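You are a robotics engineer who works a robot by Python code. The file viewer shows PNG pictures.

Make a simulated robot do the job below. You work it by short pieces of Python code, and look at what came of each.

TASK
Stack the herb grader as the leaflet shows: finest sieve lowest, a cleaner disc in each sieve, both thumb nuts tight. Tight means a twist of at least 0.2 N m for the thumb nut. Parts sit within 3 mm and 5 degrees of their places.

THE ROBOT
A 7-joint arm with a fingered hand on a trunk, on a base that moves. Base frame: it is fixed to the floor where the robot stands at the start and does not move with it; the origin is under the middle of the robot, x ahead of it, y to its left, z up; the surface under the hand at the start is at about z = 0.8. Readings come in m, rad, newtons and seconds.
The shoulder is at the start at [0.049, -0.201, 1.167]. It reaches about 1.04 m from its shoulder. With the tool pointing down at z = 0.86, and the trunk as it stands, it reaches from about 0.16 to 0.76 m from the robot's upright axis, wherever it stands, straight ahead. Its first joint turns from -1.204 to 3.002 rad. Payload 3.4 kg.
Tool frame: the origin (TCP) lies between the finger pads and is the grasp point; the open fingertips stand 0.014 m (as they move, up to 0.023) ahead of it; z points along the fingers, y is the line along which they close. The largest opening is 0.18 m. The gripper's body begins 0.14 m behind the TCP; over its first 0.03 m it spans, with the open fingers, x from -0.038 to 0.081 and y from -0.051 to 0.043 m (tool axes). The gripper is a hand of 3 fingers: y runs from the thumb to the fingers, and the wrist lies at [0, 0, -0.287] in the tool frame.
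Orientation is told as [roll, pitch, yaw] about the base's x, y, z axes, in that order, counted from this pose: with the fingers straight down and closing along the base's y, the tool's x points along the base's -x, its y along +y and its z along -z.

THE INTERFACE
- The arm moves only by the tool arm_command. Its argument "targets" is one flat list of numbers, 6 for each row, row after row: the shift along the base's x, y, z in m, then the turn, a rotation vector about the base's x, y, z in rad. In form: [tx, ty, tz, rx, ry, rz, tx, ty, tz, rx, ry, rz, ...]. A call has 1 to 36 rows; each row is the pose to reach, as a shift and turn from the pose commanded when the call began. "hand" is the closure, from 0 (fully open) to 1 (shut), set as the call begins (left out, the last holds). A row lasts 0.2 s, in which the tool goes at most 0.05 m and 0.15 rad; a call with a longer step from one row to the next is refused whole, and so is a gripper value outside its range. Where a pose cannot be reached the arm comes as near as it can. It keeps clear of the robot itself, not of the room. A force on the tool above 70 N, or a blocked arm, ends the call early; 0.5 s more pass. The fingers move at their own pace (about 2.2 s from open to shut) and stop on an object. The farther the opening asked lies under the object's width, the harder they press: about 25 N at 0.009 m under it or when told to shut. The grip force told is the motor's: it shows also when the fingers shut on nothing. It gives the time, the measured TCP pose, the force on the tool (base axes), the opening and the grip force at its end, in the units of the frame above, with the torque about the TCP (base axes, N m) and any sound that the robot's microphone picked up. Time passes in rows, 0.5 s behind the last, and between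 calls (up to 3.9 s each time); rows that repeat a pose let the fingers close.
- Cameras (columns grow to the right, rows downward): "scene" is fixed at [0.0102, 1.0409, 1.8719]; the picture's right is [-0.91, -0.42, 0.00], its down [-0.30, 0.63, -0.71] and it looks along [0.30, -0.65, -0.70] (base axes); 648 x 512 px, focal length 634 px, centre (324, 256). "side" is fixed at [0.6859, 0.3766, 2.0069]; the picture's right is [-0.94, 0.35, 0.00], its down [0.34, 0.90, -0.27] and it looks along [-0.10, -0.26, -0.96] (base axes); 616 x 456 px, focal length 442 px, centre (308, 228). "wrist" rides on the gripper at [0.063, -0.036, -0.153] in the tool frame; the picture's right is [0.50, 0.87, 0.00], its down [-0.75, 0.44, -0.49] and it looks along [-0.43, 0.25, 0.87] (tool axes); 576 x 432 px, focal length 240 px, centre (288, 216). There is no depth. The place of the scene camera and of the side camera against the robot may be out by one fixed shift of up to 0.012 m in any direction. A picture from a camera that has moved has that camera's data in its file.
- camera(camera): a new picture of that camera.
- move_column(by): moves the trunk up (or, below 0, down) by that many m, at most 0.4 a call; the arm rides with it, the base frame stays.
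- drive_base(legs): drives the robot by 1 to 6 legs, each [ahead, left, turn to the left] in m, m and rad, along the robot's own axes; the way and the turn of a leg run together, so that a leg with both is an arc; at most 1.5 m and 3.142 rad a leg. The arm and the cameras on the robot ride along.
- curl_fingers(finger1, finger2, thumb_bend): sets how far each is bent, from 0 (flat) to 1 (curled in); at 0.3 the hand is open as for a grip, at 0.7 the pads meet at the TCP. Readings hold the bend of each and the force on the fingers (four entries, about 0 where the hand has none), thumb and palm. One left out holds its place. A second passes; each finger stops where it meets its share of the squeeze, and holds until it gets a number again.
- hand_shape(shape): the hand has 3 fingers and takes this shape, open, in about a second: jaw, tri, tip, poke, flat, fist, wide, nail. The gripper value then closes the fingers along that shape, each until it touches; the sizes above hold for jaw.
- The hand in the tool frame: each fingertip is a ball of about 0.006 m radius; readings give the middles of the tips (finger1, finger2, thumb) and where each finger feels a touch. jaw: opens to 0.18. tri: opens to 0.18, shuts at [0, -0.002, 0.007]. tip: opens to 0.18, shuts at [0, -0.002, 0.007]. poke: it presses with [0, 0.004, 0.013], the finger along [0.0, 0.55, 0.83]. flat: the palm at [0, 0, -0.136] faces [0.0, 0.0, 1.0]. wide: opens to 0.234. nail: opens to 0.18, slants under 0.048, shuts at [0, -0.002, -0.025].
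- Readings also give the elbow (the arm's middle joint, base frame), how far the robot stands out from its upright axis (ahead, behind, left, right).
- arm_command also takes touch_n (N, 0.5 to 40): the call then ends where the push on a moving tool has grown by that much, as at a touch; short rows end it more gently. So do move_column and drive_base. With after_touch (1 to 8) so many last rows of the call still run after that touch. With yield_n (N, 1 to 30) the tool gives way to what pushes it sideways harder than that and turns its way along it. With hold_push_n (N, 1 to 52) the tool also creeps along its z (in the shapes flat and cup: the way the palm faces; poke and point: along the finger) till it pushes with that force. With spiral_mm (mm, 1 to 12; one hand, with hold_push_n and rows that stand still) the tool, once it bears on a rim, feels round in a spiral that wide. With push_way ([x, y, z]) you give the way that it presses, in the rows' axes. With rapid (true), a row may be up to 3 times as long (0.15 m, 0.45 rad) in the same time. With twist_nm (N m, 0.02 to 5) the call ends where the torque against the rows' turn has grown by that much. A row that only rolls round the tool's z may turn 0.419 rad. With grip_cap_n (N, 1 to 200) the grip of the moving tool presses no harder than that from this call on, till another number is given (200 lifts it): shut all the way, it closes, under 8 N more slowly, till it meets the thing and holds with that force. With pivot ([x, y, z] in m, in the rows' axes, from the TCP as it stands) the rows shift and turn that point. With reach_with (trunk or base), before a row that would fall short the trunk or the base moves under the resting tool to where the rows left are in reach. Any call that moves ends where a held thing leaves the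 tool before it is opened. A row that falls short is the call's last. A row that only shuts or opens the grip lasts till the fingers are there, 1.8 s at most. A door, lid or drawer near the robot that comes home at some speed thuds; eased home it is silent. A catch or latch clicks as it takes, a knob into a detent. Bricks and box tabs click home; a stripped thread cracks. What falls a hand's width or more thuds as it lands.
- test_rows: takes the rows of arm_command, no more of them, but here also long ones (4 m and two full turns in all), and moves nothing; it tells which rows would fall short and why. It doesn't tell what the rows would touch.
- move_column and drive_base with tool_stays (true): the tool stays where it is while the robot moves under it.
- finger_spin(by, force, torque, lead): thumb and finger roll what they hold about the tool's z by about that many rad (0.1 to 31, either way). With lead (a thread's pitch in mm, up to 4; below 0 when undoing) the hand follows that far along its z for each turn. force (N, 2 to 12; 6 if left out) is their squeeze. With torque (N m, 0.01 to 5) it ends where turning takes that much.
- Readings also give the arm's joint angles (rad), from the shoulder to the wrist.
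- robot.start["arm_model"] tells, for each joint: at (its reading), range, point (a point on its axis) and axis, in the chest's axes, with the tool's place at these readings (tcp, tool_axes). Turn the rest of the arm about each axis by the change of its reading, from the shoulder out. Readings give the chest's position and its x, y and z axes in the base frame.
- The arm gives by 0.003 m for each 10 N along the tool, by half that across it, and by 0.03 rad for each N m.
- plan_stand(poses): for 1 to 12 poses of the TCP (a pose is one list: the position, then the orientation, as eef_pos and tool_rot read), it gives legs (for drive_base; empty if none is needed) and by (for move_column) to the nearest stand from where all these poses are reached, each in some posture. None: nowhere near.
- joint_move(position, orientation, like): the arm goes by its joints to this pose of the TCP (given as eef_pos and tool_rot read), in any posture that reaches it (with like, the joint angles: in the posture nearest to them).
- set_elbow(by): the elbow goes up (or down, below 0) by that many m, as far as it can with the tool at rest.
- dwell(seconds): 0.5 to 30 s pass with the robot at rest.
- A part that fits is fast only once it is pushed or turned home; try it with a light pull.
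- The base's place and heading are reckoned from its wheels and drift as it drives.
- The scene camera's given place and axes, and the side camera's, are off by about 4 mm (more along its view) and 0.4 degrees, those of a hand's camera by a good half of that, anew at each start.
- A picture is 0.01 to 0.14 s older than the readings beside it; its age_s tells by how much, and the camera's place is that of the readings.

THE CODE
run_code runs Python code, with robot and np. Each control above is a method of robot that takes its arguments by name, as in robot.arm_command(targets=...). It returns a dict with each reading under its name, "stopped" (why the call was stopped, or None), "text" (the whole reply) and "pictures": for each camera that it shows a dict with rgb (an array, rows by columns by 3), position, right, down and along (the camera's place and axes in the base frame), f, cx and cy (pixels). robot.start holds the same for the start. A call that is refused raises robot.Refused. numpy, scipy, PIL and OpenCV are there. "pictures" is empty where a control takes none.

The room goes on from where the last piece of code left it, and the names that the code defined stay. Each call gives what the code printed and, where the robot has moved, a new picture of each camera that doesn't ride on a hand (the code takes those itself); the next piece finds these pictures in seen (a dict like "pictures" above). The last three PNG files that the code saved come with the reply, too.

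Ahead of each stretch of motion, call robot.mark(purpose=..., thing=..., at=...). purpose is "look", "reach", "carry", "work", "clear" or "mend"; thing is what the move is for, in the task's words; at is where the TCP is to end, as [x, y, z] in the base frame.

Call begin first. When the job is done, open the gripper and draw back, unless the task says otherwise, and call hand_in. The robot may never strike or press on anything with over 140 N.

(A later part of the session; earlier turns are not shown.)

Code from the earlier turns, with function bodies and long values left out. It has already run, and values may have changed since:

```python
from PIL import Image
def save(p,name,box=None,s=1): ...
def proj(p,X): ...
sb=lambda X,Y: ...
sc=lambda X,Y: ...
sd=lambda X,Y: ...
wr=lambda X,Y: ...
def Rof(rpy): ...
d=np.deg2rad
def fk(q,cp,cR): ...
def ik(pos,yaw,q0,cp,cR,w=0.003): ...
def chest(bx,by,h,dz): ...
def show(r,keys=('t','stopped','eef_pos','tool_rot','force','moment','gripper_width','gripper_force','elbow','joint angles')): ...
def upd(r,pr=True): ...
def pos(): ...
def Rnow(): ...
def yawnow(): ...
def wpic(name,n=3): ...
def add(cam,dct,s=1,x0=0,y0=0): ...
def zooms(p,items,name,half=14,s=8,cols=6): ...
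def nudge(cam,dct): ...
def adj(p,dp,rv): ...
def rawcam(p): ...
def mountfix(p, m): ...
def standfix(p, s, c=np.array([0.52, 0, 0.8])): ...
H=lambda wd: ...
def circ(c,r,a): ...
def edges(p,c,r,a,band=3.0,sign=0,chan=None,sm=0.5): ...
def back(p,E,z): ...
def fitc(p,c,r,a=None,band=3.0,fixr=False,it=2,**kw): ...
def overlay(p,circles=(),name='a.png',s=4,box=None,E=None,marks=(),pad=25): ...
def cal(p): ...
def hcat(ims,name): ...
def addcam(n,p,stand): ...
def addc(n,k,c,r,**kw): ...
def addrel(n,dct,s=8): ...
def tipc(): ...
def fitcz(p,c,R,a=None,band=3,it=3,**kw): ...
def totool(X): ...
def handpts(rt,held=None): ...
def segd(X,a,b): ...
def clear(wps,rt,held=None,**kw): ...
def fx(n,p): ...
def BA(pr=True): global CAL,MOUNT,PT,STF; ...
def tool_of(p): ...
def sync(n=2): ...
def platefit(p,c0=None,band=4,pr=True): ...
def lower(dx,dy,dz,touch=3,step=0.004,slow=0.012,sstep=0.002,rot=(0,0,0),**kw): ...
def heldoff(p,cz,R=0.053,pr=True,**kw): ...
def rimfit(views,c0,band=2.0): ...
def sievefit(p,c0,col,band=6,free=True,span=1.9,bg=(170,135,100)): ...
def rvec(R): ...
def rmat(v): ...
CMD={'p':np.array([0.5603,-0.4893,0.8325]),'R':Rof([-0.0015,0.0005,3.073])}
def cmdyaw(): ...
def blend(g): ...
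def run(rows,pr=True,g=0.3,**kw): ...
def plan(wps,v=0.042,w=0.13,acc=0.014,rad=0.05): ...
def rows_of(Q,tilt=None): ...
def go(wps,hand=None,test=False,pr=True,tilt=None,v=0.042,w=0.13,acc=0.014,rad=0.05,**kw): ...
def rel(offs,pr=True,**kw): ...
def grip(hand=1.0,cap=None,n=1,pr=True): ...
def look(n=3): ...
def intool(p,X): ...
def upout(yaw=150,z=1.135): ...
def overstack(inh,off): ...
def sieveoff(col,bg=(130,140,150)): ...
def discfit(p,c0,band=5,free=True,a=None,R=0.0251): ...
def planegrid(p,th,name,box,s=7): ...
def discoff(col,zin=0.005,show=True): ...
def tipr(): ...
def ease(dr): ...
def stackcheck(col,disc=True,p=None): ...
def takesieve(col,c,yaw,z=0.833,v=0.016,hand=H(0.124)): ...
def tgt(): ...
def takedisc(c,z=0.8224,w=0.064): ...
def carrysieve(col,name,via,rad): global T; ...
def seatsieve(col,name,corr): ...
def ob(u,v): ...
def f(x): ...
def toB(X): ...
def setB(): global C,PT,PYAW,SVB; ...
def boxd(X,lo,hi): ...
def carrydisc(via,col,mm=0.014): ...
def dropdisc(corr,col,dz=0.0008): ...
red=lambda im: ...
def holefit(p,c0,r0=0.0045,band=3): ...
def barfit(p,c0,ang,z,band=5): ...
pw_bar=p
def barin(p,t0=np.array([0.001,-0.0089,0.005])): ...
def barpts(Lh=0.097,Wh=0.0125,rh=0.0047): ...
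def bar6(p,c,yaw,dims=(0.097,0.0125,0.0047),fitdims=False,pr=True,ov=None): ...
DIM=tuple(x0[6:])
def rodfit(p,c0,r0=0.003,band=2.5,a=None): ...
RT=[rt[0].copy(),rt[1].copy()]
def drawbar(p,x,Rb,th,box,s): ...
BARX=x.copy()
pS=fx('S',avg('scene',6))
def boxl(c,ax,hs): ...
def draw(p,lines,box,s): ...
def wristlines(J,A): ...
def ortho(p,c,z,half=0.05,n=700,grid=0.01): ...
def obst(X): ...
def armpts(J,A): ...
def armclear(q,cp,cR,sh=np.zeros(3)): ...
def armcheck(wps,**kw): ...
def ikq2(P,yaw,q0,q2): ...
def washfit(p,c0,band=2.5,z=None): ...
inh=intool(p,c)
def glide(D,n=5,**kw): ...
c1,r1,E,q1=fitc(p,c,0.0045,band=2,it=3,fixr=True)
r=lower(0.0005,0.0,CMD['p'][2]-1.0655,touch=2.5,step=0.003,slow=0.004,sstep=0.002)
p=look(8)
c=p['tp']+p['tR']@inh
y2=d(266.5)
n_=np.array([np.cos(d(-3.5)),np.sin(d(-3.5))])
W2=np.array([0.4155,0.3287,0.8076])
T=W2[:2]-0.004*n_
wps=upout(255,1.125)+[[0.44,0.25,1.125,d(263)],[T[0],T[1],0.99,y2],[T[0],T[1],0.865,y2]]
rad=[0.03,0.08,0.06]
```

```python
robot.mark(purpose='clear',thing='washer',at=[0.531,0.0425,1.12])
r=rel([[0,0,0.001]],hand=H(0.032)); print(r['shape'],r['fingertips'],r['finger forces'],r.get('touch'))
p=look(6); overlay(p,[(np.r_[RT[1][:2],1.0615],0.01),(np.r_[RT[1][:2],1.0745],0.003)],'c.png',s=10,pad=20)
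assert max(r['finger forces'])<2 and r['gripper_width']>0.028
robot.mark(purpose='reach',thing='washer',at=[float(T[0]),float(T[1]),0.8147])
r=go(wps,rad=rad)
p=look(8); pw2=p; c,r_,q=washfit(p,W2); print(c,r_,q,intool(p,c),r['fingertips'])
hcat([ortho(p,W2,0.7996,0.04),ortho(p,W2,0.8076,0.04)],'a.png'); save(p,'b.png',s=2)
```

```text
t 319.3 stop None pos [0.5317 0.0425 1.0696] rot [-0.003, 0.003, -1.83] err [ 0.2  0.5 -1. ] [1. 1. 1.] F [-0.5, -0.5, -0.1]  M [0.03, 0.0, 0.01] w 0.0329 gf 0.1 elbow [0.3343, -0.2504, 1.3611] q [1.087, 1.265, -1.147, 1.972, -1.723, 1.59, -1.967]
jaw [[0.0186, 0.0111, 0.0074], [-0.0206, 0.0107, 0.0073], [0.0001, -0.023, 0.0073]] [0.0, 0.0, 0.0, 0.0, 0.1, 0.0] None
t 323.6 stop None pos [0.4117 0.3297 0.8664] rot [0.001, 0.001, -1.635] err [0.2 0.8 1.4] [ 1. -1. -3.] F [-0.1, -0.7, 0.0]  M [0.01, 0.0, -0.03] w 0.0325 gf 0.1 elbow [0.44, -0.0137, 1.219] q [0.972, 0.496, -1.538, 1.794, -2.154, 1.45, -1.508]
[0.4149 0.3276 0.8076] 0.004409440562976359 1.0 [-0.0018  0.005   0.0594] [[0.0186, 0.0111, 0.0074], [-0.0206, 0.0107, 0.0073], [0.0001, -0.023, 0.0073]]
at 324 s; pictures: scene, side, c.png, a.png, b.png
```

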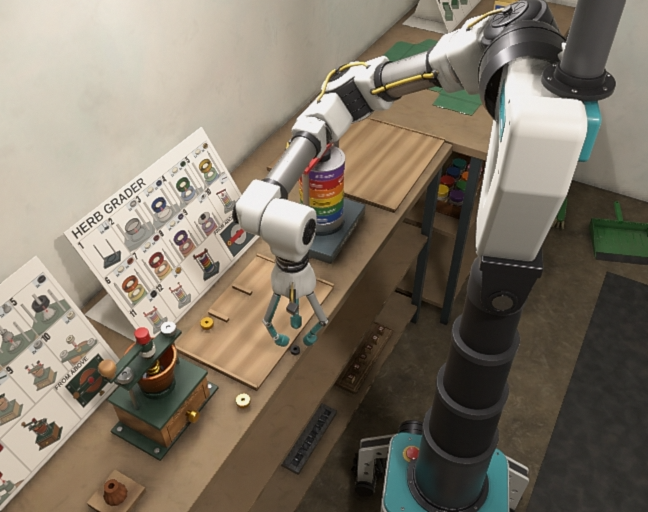

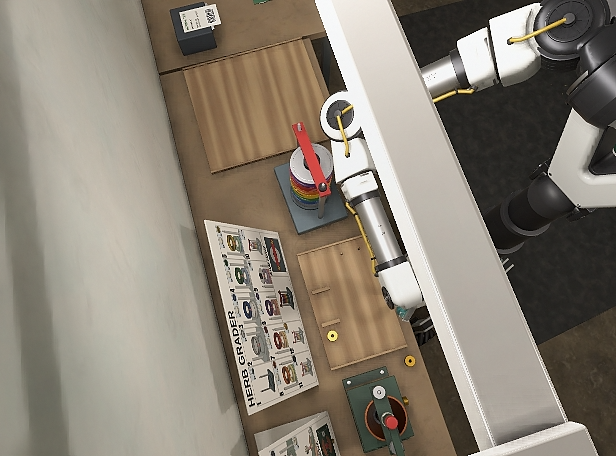

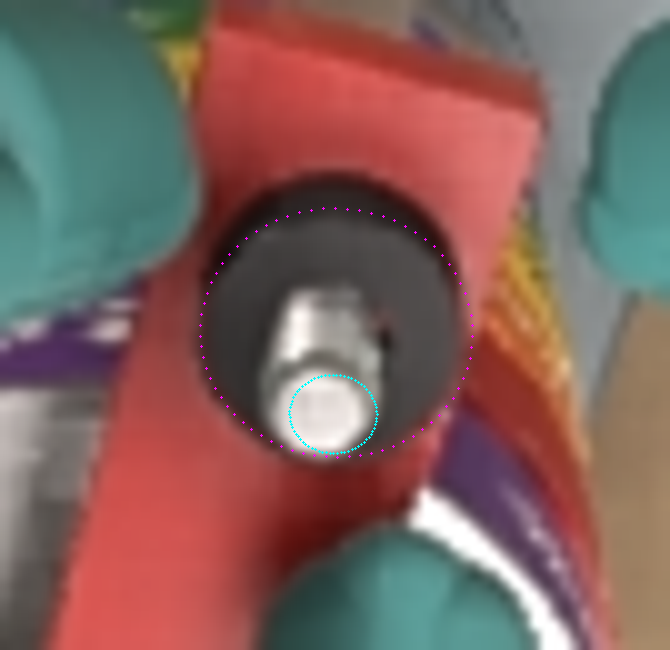

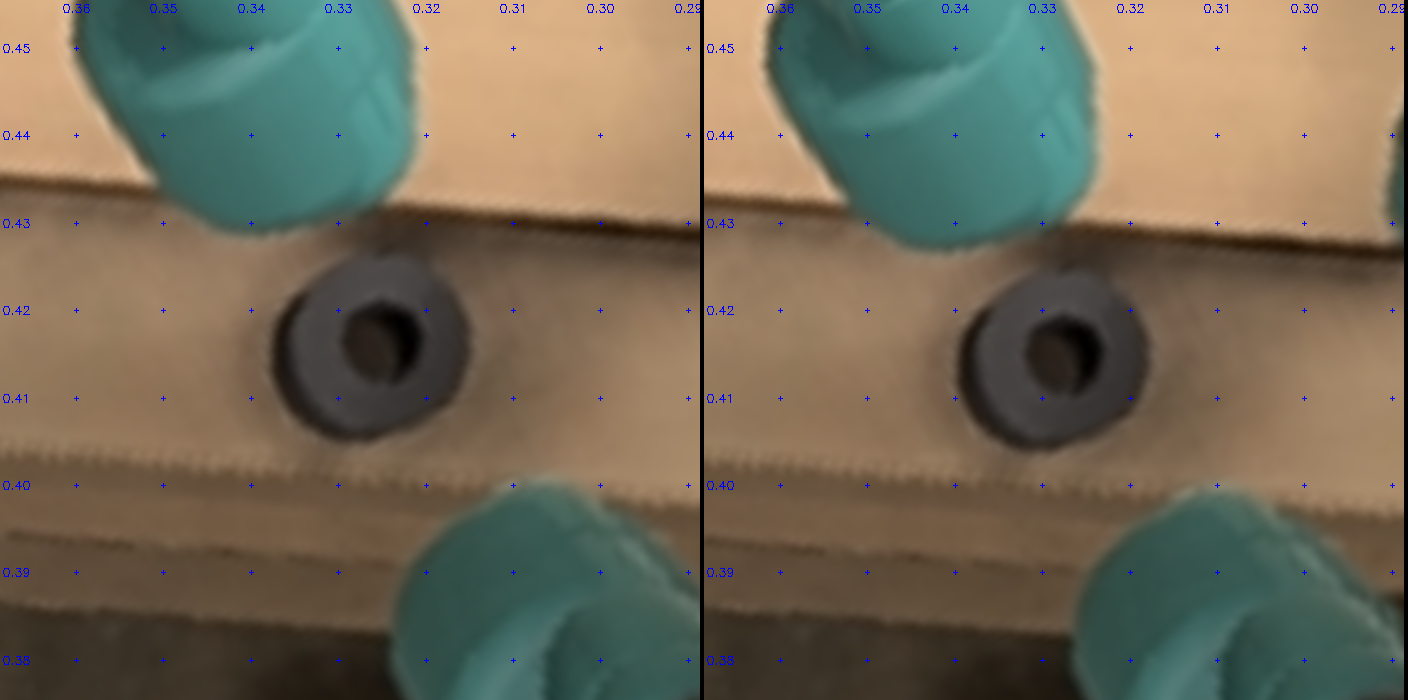

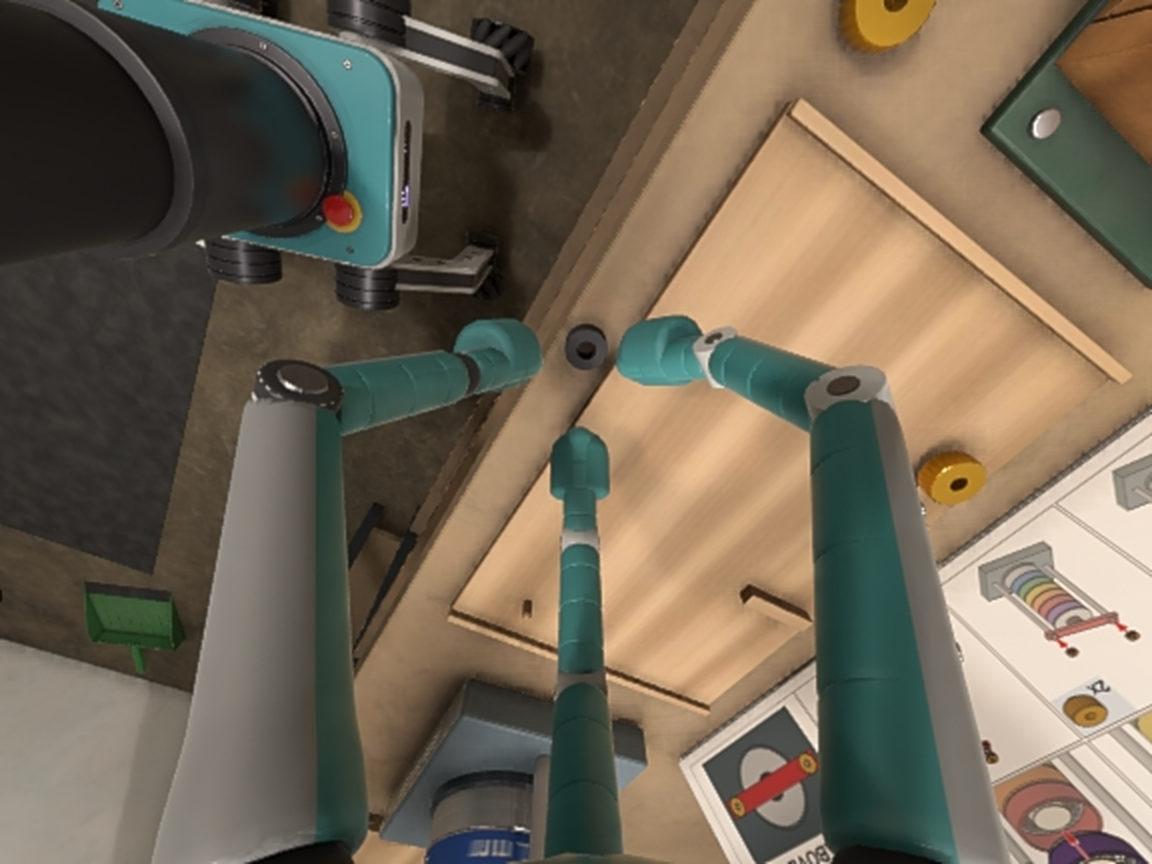

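```python
r=lower(0.0002,-0.0005,CMD['p'][2]-0.8115,touch=1.8,step=0.005,slow=0.010,sstep=0.002)
print(r['finger forces'],r.get('touch'),r['fingertips'])
p=look(6); c,r_,q=washfit(p,c); print(c,r_,q,intool(p,c)); save(p,'b.png',box=(200,110,380,270),s=4)
```

```text
t 327.0 stop stopped in row 14: the force on the tool changed by as much  pos [0.4109 0.3284 0.8156] rot [0.001, 0.001, -1.637] err [-0.9 -0.3  0. ] [ 1. -1. -4.] F [-0.2, -0.7, 1.0]  M [0.01, -0.03, 0.02] w 0.033 gf 0.2 elbow [0.4296, -0.0115, 1.198] q [0.915, 0.478, -1.573, 1.693, -2.208, 1.358, -1.548]
[0.5, 0.7, 0.0, 0.1, 0.0, 0.0] [[0.0197, 0.0102, 0.0135], [-0.0247, 0.0164, 0.0098], None] [[0.0186, 0.0111, 0.0074], [-0.0187, 0.0102, 0.0069], [0.0001, -0.023, 0.0073]]
[0.4159 0.3279 0.8076] 0.00443979730933114 1.0 [0.0004 0.0041 0.0064]
at 327 s; pictures: scene, side, b.png
```

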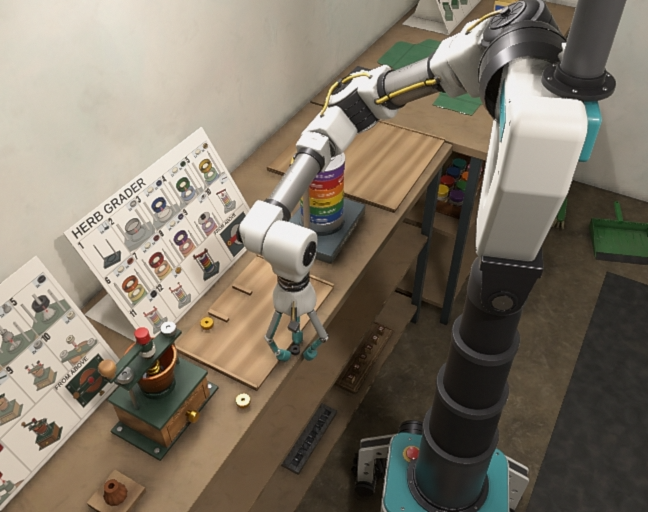

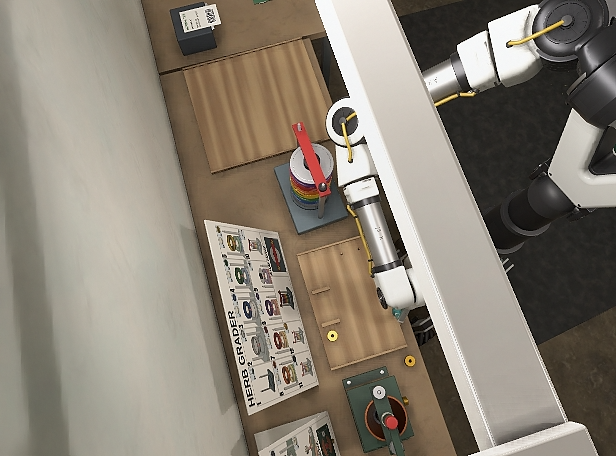

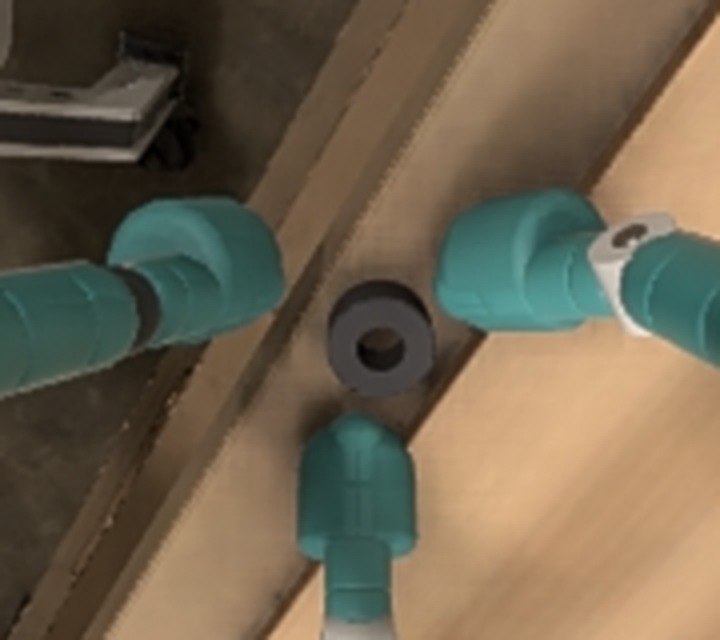

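```python
r=rel([[0,0,0],[0.0007,0,-0.0003],[0.0015,0,-0.0006],[0.002,0,-0.0008],[0.002,0,-0.0008],[0.002,0,-0.0008]],hand=1.0,grip_cap_n=6)
print(r['finger forces'],r.get('touch'),r['fingertips'])
p=look(6); c,r_,q=washfit(p,p['tp']+p['tR']@np.array([0,0.001,0.007]),band=3.5); print(c,r_,q,intool(p,c)); save(p,'b.png',box=(200,110,380,270),s=4)
```

```text
t 328.9 stop None pos [0.4138 0.3289 0.8144] rot [0.001, 0.001, -1.635] err [ 0.2  0.3 -0.4] [ 1. -1. -1.] F [-0.1, 0.1, -0.5] [0.36, -0.04, 0.18] M [-0.01, 0.02, 0.0] w 0.017 gf 5.7 elbow [0.4273, -0.0089, 1.2006] q [0.915, 0.476, -1.573, 1.689, -2.206, 1.358, -1.55]
[5.6, 5.3, 0.0, 0.1, 4.7, 0.1] [[0.0092, 0.0059, 0.007], [-0.0087, 0.0048, 0.007], [0.001, -0.0088, 0.0062]] [[0.0134, 0.0083, 0.0068], [-0.0131, 0.0076, 0.0062], [0.0002, -0.012, 0.0054]]
[0.4149 0.3267 0.8056] 0.004442241897626043 1.0 [-0.001   0.0031  0.007 ]
at 329 s; pictures: scene, side, b.png
```

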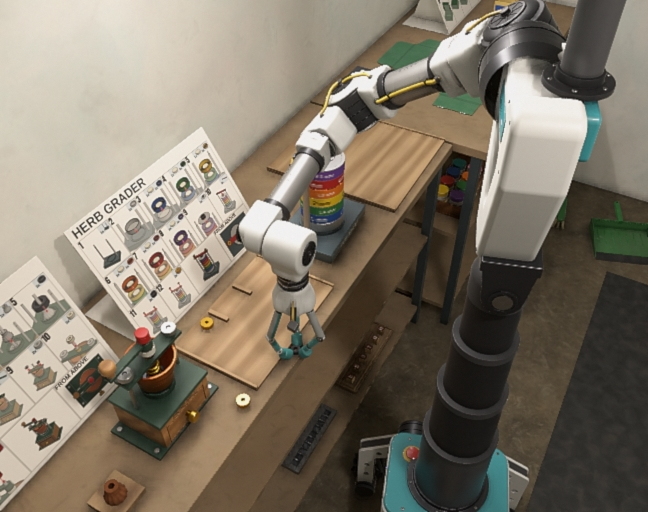

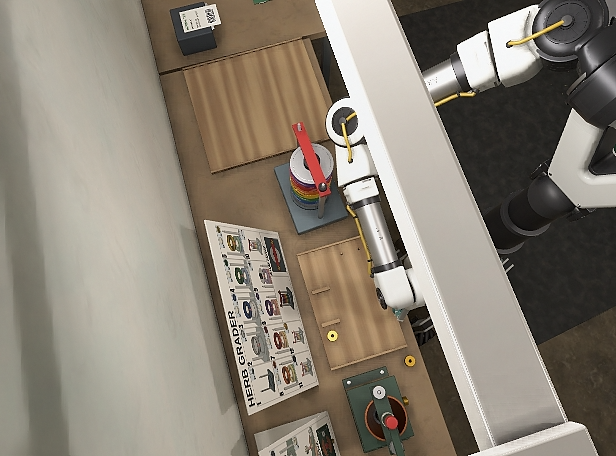

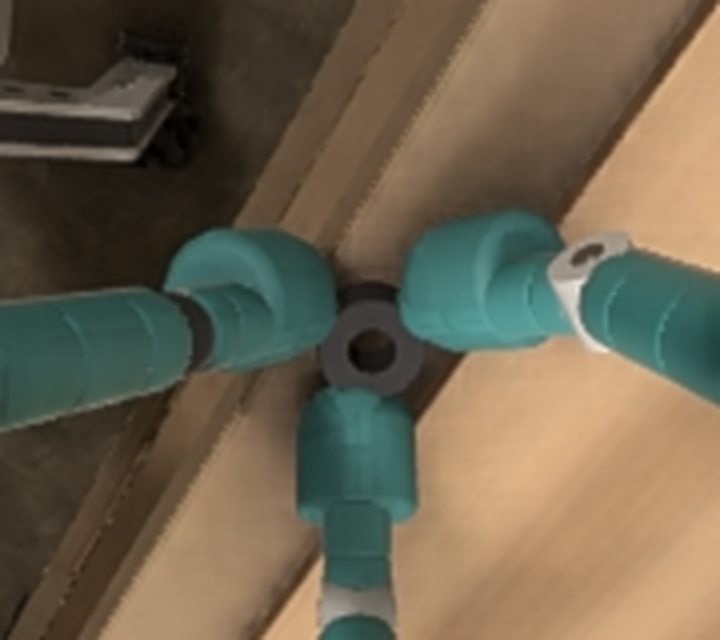

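```python
robot.mark(purpose='carry',thing='washer',at=[float(RT[0][0]),float(RT[0][1]),1.069])
r=rel([[0,0,0.003],[0,0,0.009],[0.003,0,0.017],[0.011,-0.001,0.027],[0.022,-0.003,0.036],[0.028,-0.004,0.04]]); print(r['finger forces'],r.get('touch'),r['fingertips'])
p=look(8); c,r_,q=washfit(p,p['tp']+p['tR']@np.array([-0.001,0.0031,0.007])); inh=intool(p,c); print(c,r_,q,inh)
overlay(p,[(c,0.0045),(c,0.01),(c-[0,0,0.008],0.01),(c-[0,0,0.008],0.0045)],'a.png',s=14,pad=12)
T=RT[0][:2]-(Rof([0,0,y2])@inh)[:2]
P0=CMD['p']; wps=[[0.47,0.27,1.13,y2],[T[0],T[1],1.13,y2]]; rad=[0.14]
m=clear(wps,0.018,rad=rad,v=0.04,acc=0.010); armcheck(wps,rad=rad); go(wps,test=True,rad=rad,v=0.04,acc=0.010)
```

```text
t 330.6 stop None pos [0.4412 0.3225 0.8551] rot [0.001, 0.001, -1.635] err [-0.5 -2.2  0.4] [ 0. -0. -1.] F [0.3, -0.3, -0.5]  M [0.0, 0.04, 0.02] w 0.017 gf 6.3 elbow [0.4412, -0.0213, 1.2204] q [0.981, 0.515, -1.538, 1.721, -2.133, 1.403, -1.588]
[6.1, 5.7, 0.0, 0.0, 4.6, 0.0] [[0.0089, 0.006, 0.0074], [-0.008, 0.0056, 0.0073], [0.0013, -0.0088, 0.0061]] [[0.0131, 0.0074, 0.0075], [-0.012, 0.007, 0.0071], [0.0002, -0.012, 0.0054]]
[0.4425 0.3218 0.8478] 0.004522813090779205 0.6 [-0.0008  0.0031  0.007 ]
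21 rows {'rod1top': (0.038, [0.52, -0.09, 1.13]), 'rod2top': (0.039, [0.5, 0.02, 1.13])}
arm {} last q [ 1.24  1.62 -1.25  1.86 -1.56  1.57 -2.6 ] elbow [ 0.2222 -0.3114  1.4185] 0.0
21 every row is in reach
at 331 s; pictures: scene, side, a.png
```

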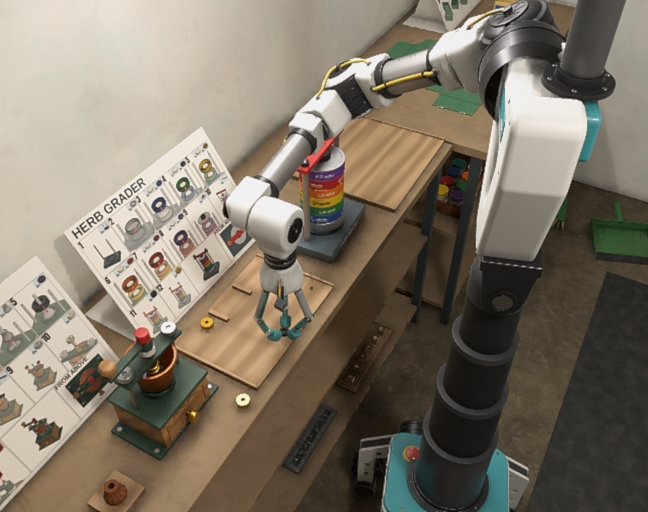

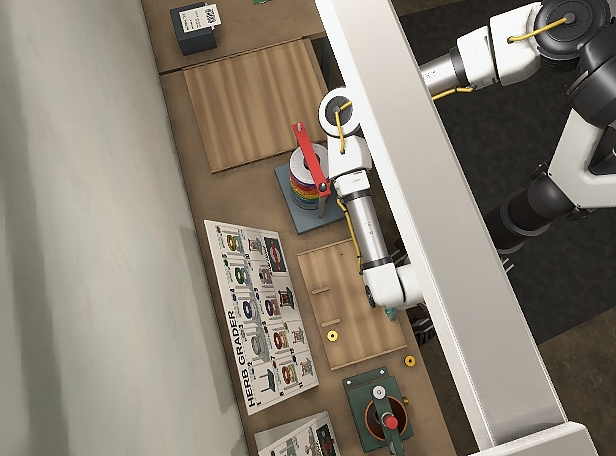

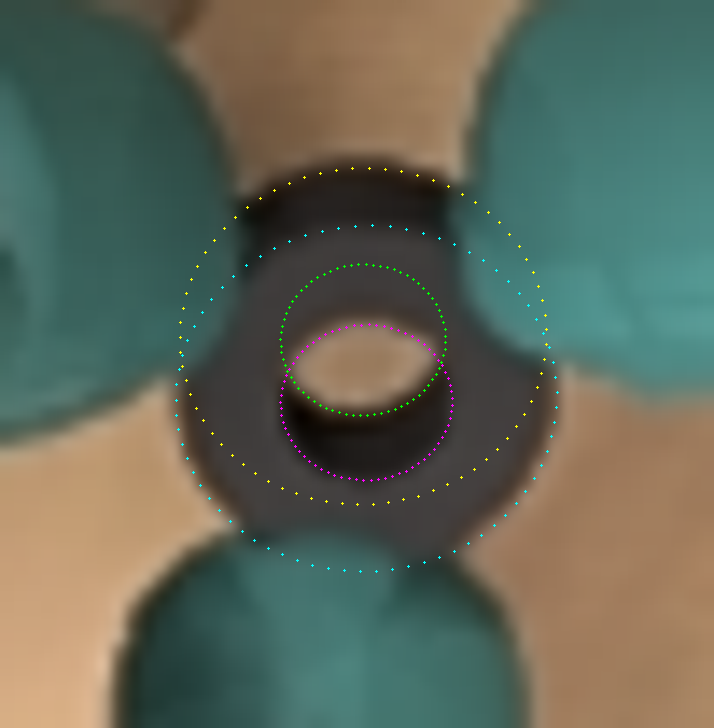

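```python
y2=d(250); T=RT[0][:2]-(Rof([0,0,y2])@inh)[:2]-[0.001,0.0005]
wps=[[0.47,0.27,1.13,d(262)],[T[0],T[1],1.129,y2]]
r=go(wps,rad=rad,v=0.04,acc=0.010); print(r['finger forces'],r.get('touch'),r['fingertips'])
p=look(8); c,r_,E,q=fitc(p,p['tp']+p['tR']@inh,0.0045,band=2,it=3,fixr=True); print(c,r_,q,intool(p,c)); c=p['tp']+p['tR']@inh
c2,r2,q2=rodfit(p,np.r_[RT[0][:2],1.0745],band=3); print('rod',c2,r2,q2,'diff',c2-c)
overlay(p,[(c,0.0045),(c2,0.003),(c-[0,0,0.008],0.01),(np.r_[c2[:2],1.053],0.005)],'a.png',s=9,pad=22)
```

```text
t 335.9 stop None pos [ 0.5227 -0.1167  1.1289] rot [0.004, -0.004, -1.917] err [ 1.6  0.2 -0.1] [-5. -2.  3.] F [0.1, -0.2, 0.4]  M [-0.02, 0.02, 0.0] w 0.0159 gf 6.2 elbow [0.216, -0.3065, 1.429] q [1.168, 1.637, -1.169, 1.904, -1.564, 1.56, -2.281]
[6.6, 5.7, 0.1, 0.1, 3.9, 0.0] [[0.0088, 0.0062, 0.0073], [-0.0083, 0.006, 0.0068], [0.0014, -0.0062, 0.0077]] [[0.0127, 0.0091, 0.0071], [-0.012, 0.007, 0.0071], [0.0001, -0.0126, 0.0078]]
[ 0.5256 -0.119   1.1234] 0.0045 0.9333333333333333 [-0.001   0.0032  0.007 ]
rod [ 0.5253 -0.1194  1.0745] 0.003160383173046953 1.0 diff [-0.0004 -0.0007 -0.0489]
at 336 s; pictures: scene, side, a.png
```

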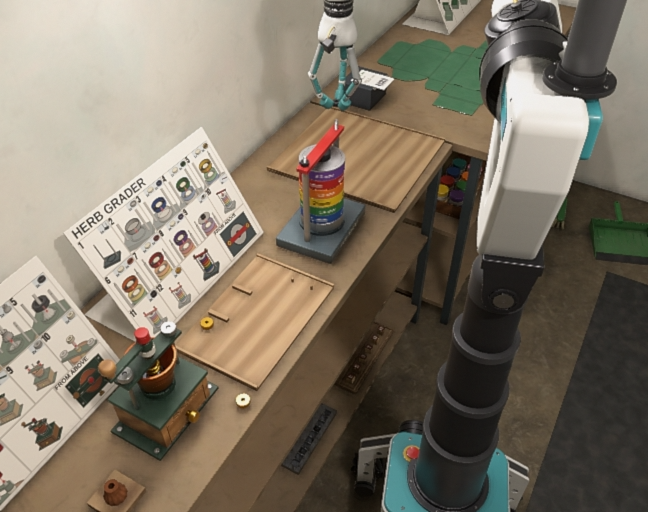

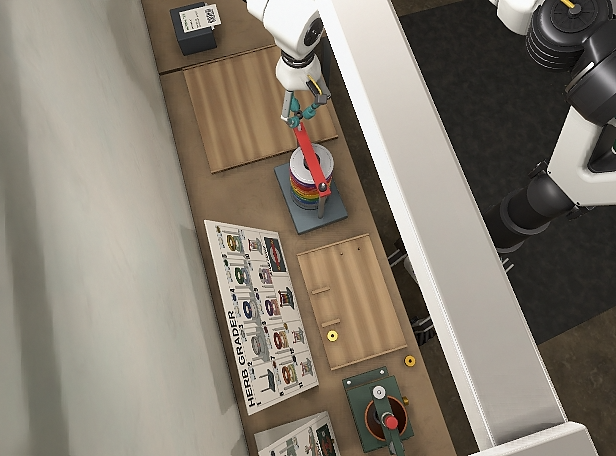

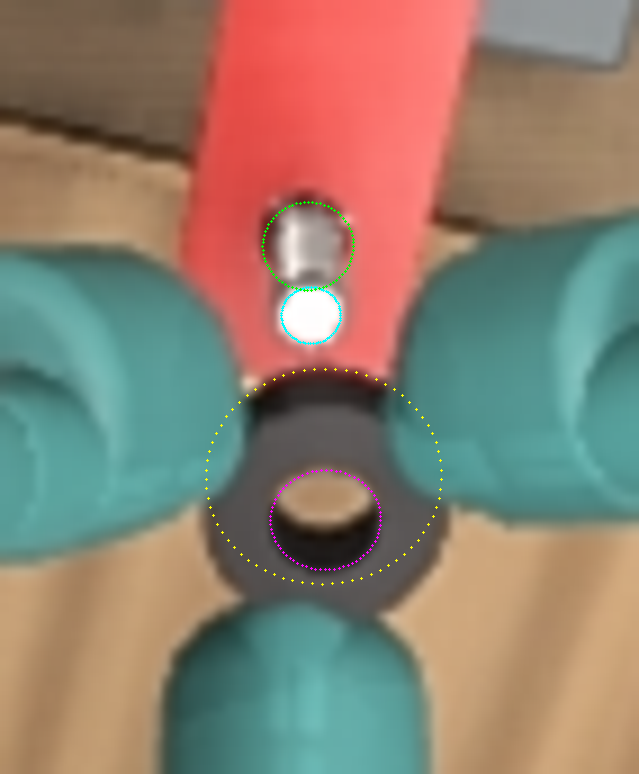

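```python
r=glide([0.0,-0.0003,-0.036],6)
p=look(8); c=p['tp']+p['tR']@inh; c1,r1,E,q1=fitc(p,c,0.0045,band=2,it=3,fixr=True); print(c,c1,q1)
overlay(p,[(c,0.0045),(np.r_[c[:2],1.0745],0.003),(c-[0,0,0.008],0.0045),(np.r_[c[:2],1.053],0.005)],'a.png',s=14,pad=16)
```

```text
t 337.4 stop None pos [ 0.5214 -0.1158  1.0924] rot [0.004, -0.004, -1.917] err [-0.2  1.4 -0.6] [-4. -2.  2.] F [-0.1, 0.3, 0.3]  M [0.01, 0.0, 0.03] w 0.0159 gf 6.1 elbow [0.2189, -0.306, 1.4256] q [1.114, 1.635, -1.213, 1.906, -1.595, 1.468, -2.274]
[ 0.5225 -0.118   1.0862] [ 0.5228 -0.1179  1.0862] 0.7083333333333334
at 337 s; pictures: scene, side, a.png
```

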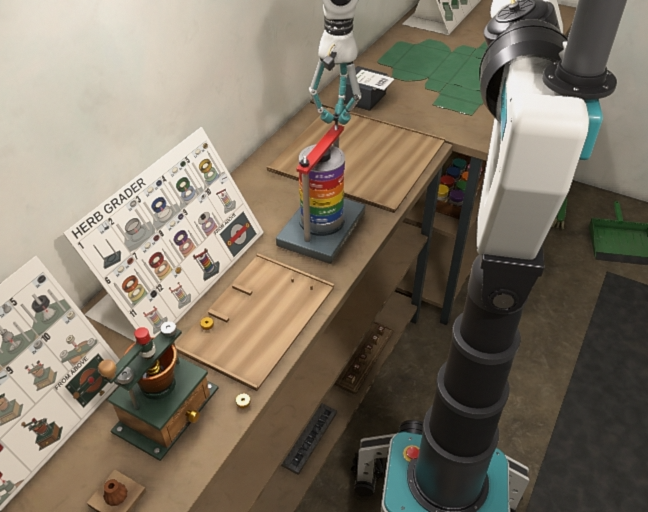

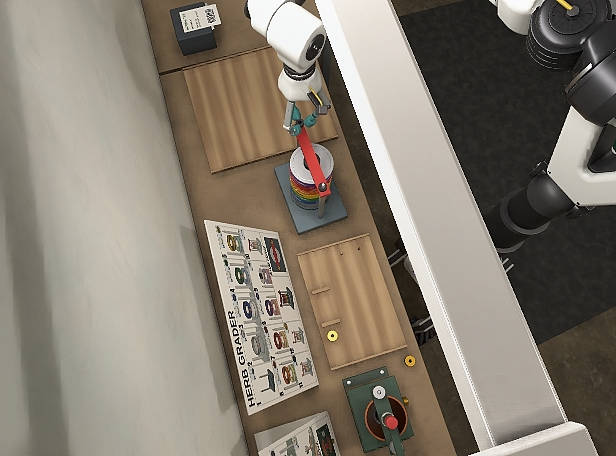

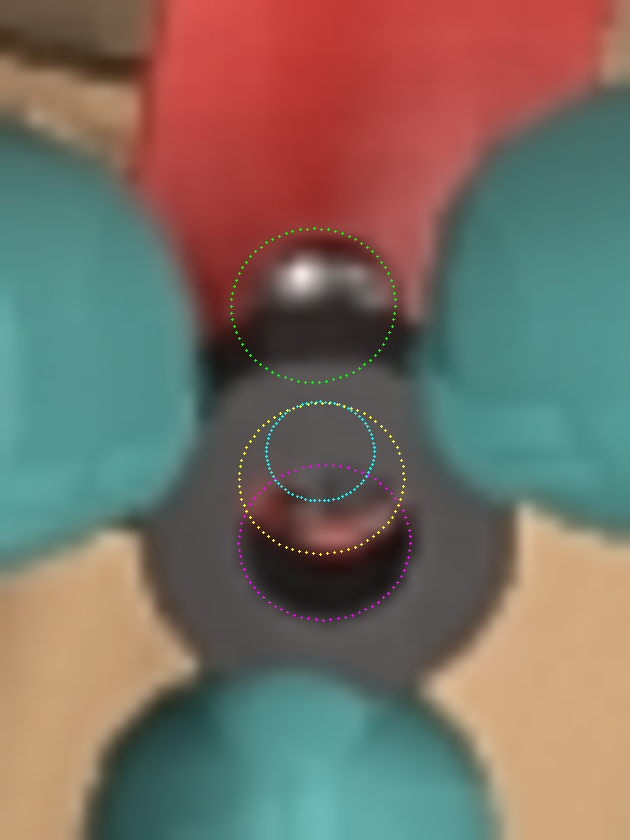

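```python
r=lower(0.0006,-0.0002,CMD['p'][2]-1.0655,touch=2.5,step=0.003,slow=0.004,sstep=0.002)
print(r['finger forces'],r.get('touch'),r['fingertips'])
p=look(8); c=p['tp']+p['tR']@inh
overlay(p,[(c,0.0045),(np.r_[c[:2],1.0745],0.003),(c-[0,0,0.008],0.01)],'a.png',s=14,pad=16)
```

```text
t 340.0 stop stopped in row 10: the force on the tool changed by as much  pos [ 0.5211 -0.1165  1.0683] rot [0.004, -0.004, -1.917] err [-1.   0.5  0. ] [-3. -1.  1.] F [-0.4, -1.0, 0.3]  M [0.01, 0.0, 0.03] w 0.0158 gf 6.0 elbow [0.2221, -0.3053, 1.421] q [1.075, 1.625, -1.239, 1.894, -1.616, 1.407, -2.276]
[6.2, 5.7, 0.0, 0.0, 3.7, 0.0] [[0.0098, 0.0062, 0.0071], [-0.0086, 0.006, 0.0067], [0.001, -0.0068, 0.0071]] [[0.0123, 0.0076, 0.0065], [-0.0121, 0.0078, 0.0077], [0.0001, -0.0126, 0.0078]]
at 340 s; pictures: scene, side, a.png
```

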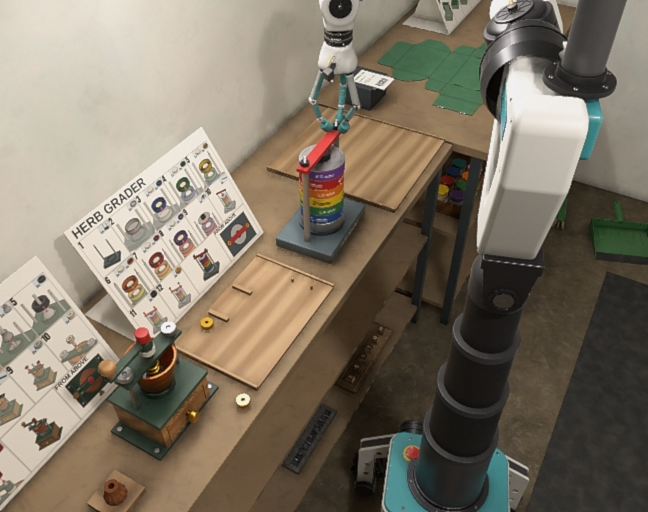

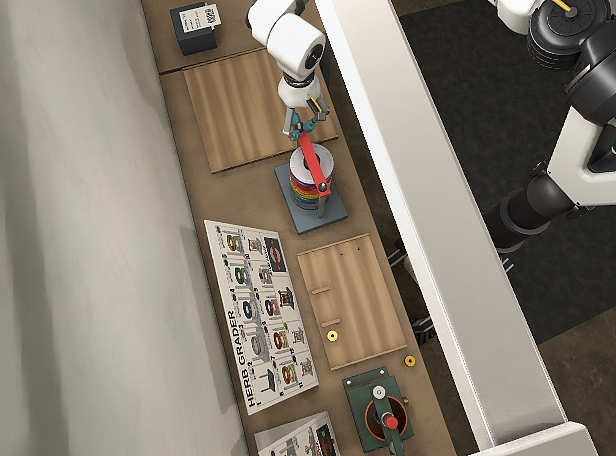

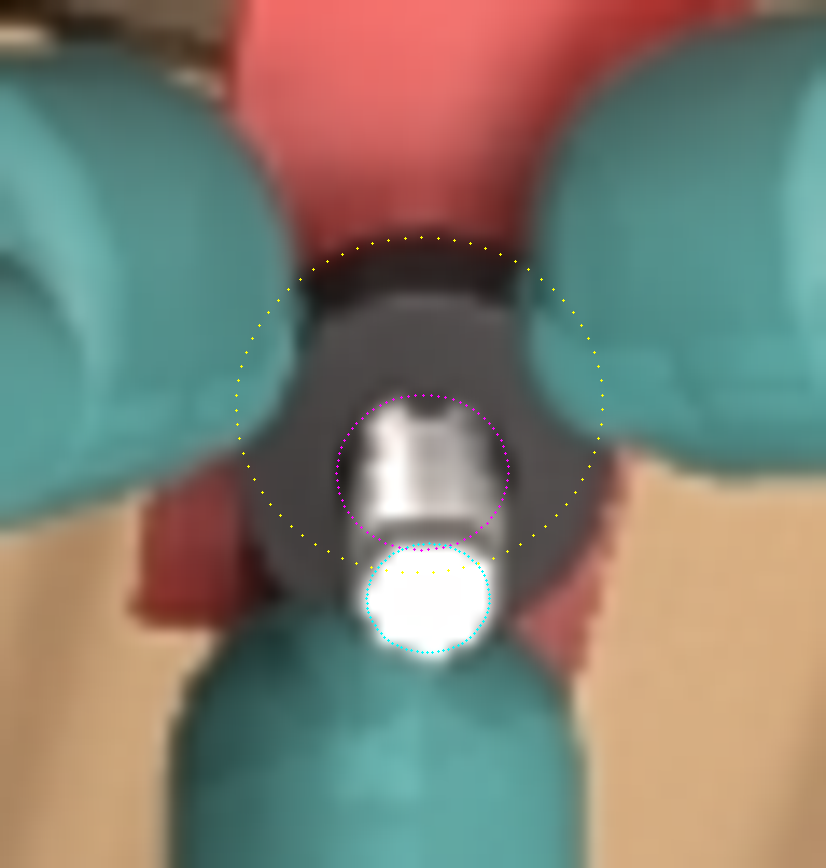

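```python
robot.mark(purpose='clear',thing='washer',at=[0.5211,-0.1165,1.125])
r=rel([[0,0,0],[0,0,0.004],[0,0,0.018],[0,0.002,0.04],[0,0.005,0.053],[0,0.006,0.057]],hand=H(0.04)); print(r['finger forces'])
p=look(6); pwash=p
N1=np.array([0.614,0.3523,0.8221])
robot.mark(purpose='reach',thing='thumb nut',at=[0.614,0.3523,0.8236])
r=upd(robot.hand_shape(shape='tip'),False); print(r['text']); blend(0.3)
y1=d(185)
wps=[[0.58,0.27,1.125,d(200)],[N1[0],N1[1],0.99,y1],[N1[0],N1[1],0.868,y1]]; rad=[0.1,0.06]
m=clear(wps,0.03,rad=rad); armcheck(wps+[[N1[0],N1[1],0.8236,y1]],rad=rad+[0.001]); go(wps,test=True,rad=rad)
overlay(pwash,[(np.r_[RT[0][:2],1.0613],0.01),(np.r_[RT[0][:2],1.0745],0.003)],'a.png',s=8,pad=30)
```

```text
t 342.6 stop None pos [ 0.5221 -0.1116  1.1245] rot [0.004, -0.004, -1.917] err [ 0.2 -0.7 -0.8] [-2. -1.  1.] F [0.2, -0.7, 0.3]  M [-0.01, 0.01, 0.02] w 0.0416 gf 0.0 elbow [0.2225, -0.3017, 1.425] q [1.131, 1.63, -1.145, 1.913, -1.569, 1.55, -2.264]
[0.0, 0.0, 0.0, 0.0, 0.0, 0.0]
t: 343.5
eef_pos: [0.5219, -0.1119, 1.1246]
tool_rot: [0.004, -0.004, -1.917]
force: [-0.3, -0.8, 0.1]
moment: [-0.01, -0.01, 0.01]
gripper_width: 0.1794
gripper_force: 0.0
shape: tip
bend: [0.3, 0.3, 0.3]
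finger forces: [0.0, 0.0, 0.0, 0.0, 0.0, 0.1]
fingertips: [[0.0831, 0.0483, 0.0076], [-0.0831, 0.0475, 0.0084], [0.0001, -0.0954, 0.0071]]
joint angles: [1.131, 1.63, -1.145, 1.913, -1.569, 1.55, -2.264]
elbow: [0.2225, -0.3017, 1.425]
trunk travel left (down, up): [-0.523, 0.02]
robot x, y, heading: [0.0546, 0.2591, 0.242]
stands out: [0.464, 0.276, 0.263, 0.666]
chest position: [0.0613, 0.2427, 1.4166]
chest axes: [[0.9712, 0.2384, -0.0053], [-0.2383, 0.9711, 0.0106], [0.0077, -0.009, 0.9999]]
19 rows {'rod1top': (0.033, [0.53, -0.09, 1.12]), 'rod2top': (0.035, [0.54, 0.03, 1.12]), 'leaflet': (0.047, [0.61, 0.35, 0.87]), 'mill': (0.047, [0.61, 0.35, 0.92]), 'bar': (0.056, [0.55, 0.07, 1.12])}
arm {'rod2top': (0.068, [0.61, 0.35, 0.82])} last q [ 0.99  0.29 -1.33  0.99 -2.08  1.32 -0.72] elbow [0.4446 0.0541 1.2125] 0.0
19 every row is in reach
at 344 s; pictures: scene, side, a.png
```

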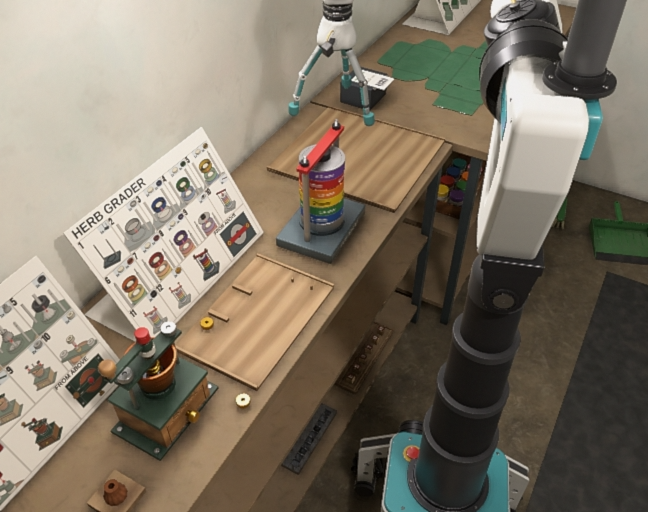

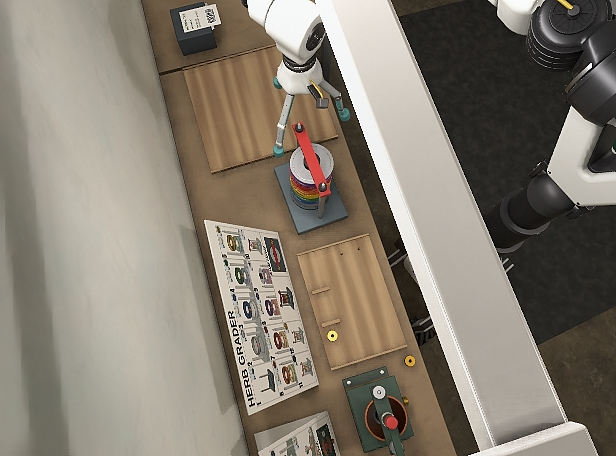

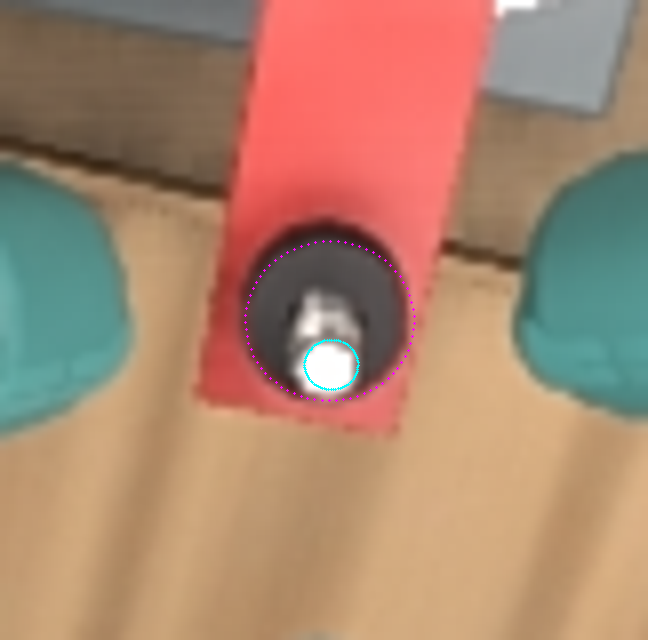

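```python
r=go(wps,rad=rad,hand=H(0.04)); print(r['fingertips'],r['shape'])
p=look(8); pn1=p
c,r_,E,q=fitc(p,N1,0.004,band=3,sign=-1,it=3); print('bore',c,r_,q,intool(p,c))
c2,r2,E,q=fitc(p,c,0.0135,band=3,it=3); print('head',c2,r2,q)
hcat([ortho(p,N1,0.8221,0.04),overlay(p,[(c,r_),(c2,r2),(c2-[0,0,0.0145],r2)],None,s=12,pad=14)],'a.png'); save(p,'b.png',s=2)
```

```text
t 348.5 stop None pos [0.613  0.3511 0.8696] rot [-0.001, -0.001, -3.057] err [-1.  -1.2  1.6] [ 1.  1. -3.] F [0.3, 0.1, -0.2]  M [0.03, -0.02, -0.02] w 0.039 gf 0.1 elbow [0.4584, 0.0422, 1.2364] q [1.033, 0.36, -1.333, 1.171, -2.058, 1.408, -0.623]
[[0.0237, 0.0127, 0.007], [-0.0225, 0.0124, 0.0063], [-0.0004, -0.0258, 0.0065]] tip
bore [0.6138 0.3535 0.8221] 0.00412033341575104 1.0 [ 0.0018 -0.0006  0.0478]
head [0.6139 0.3536 0.8221] 0.012952061827262183 1.0
at 349 s; pictures: scene, side, a.png, b.png
```

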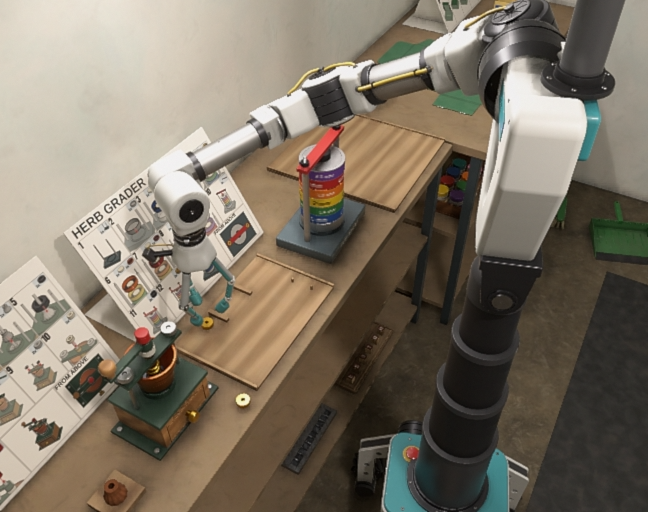

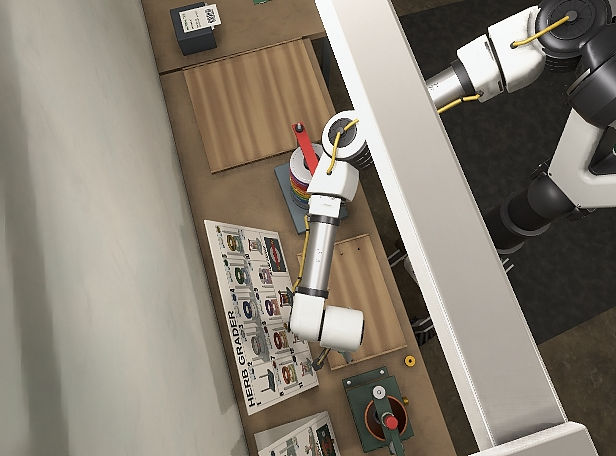

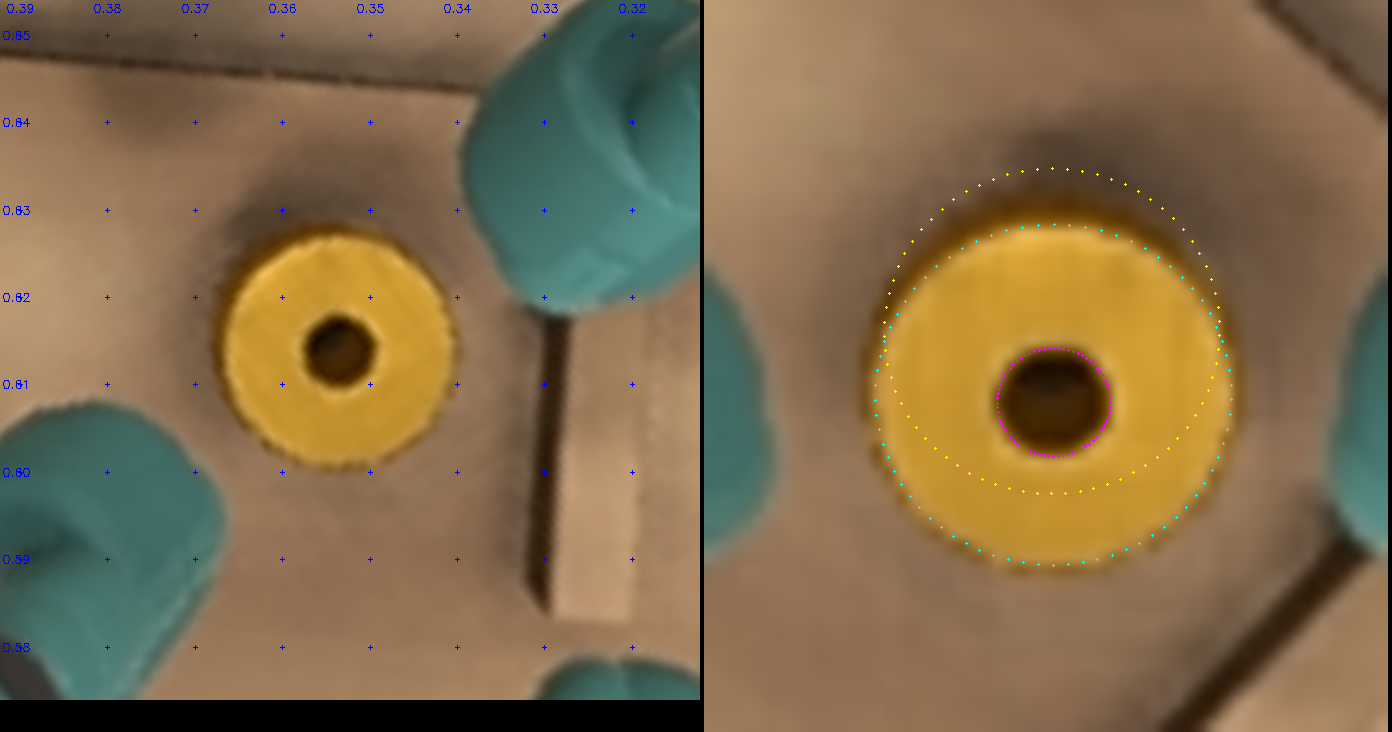

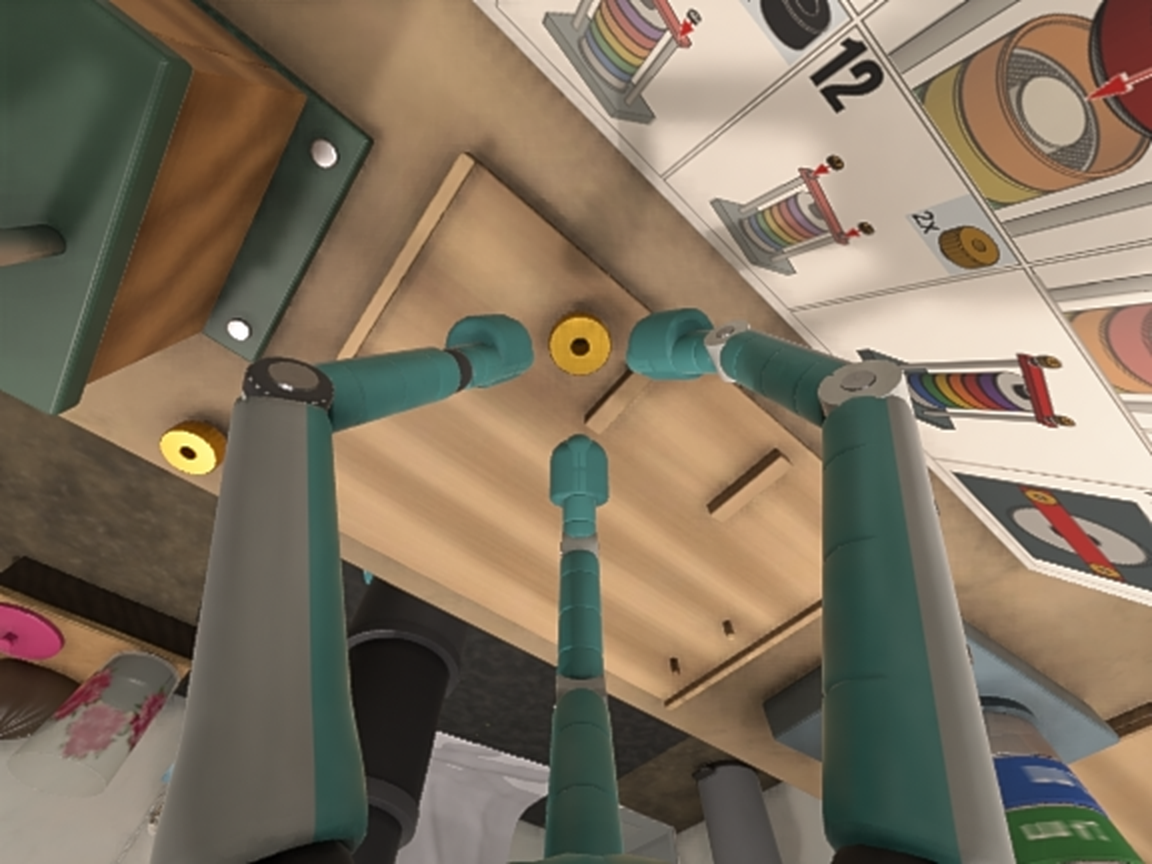

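```python
N1=c.copy(); N2=np.array([0.4509,0.482,0.8144])
ims=[]
for q_,N in((pw2,N1),(pw_bar,N1),(pn1,N2),(pw_bar,N2),(pS,N2)):
    u=proj(q_,np.array([N-[0,0,0.005]]))[0]; hw=int(0.022*q_['f']/np.dot(N-q_['position'],q_['along']))+6
    box=(int(u[0]-hw),int(u[1]-hw),int(u[0]+hw),int(u[1]+hw)); s=max(1,int(420/(2*hw)))
    ims.append(overlay(q_,[(N,0.013),(N-[0,0,0.008],0.014),(N-[0,0,0.0145],0.014)],None,s=s,box=box))
hcat(ims[:3],'a.png'); hcat(ims[3:]+[np.array(Image.fromarray(pn1['rgb']).crop((455,100,510,145)).resize((495,405),Image.BICUBIC))],'b.png')
obs=lambda q_,c0:(q_,*proj(q_,np.array([fitc(q_,c0,0.004,band=3,sign=-1,it=3)[0]]))[0])
```

```text
at 349 s; pictures: a.png, b.png
```

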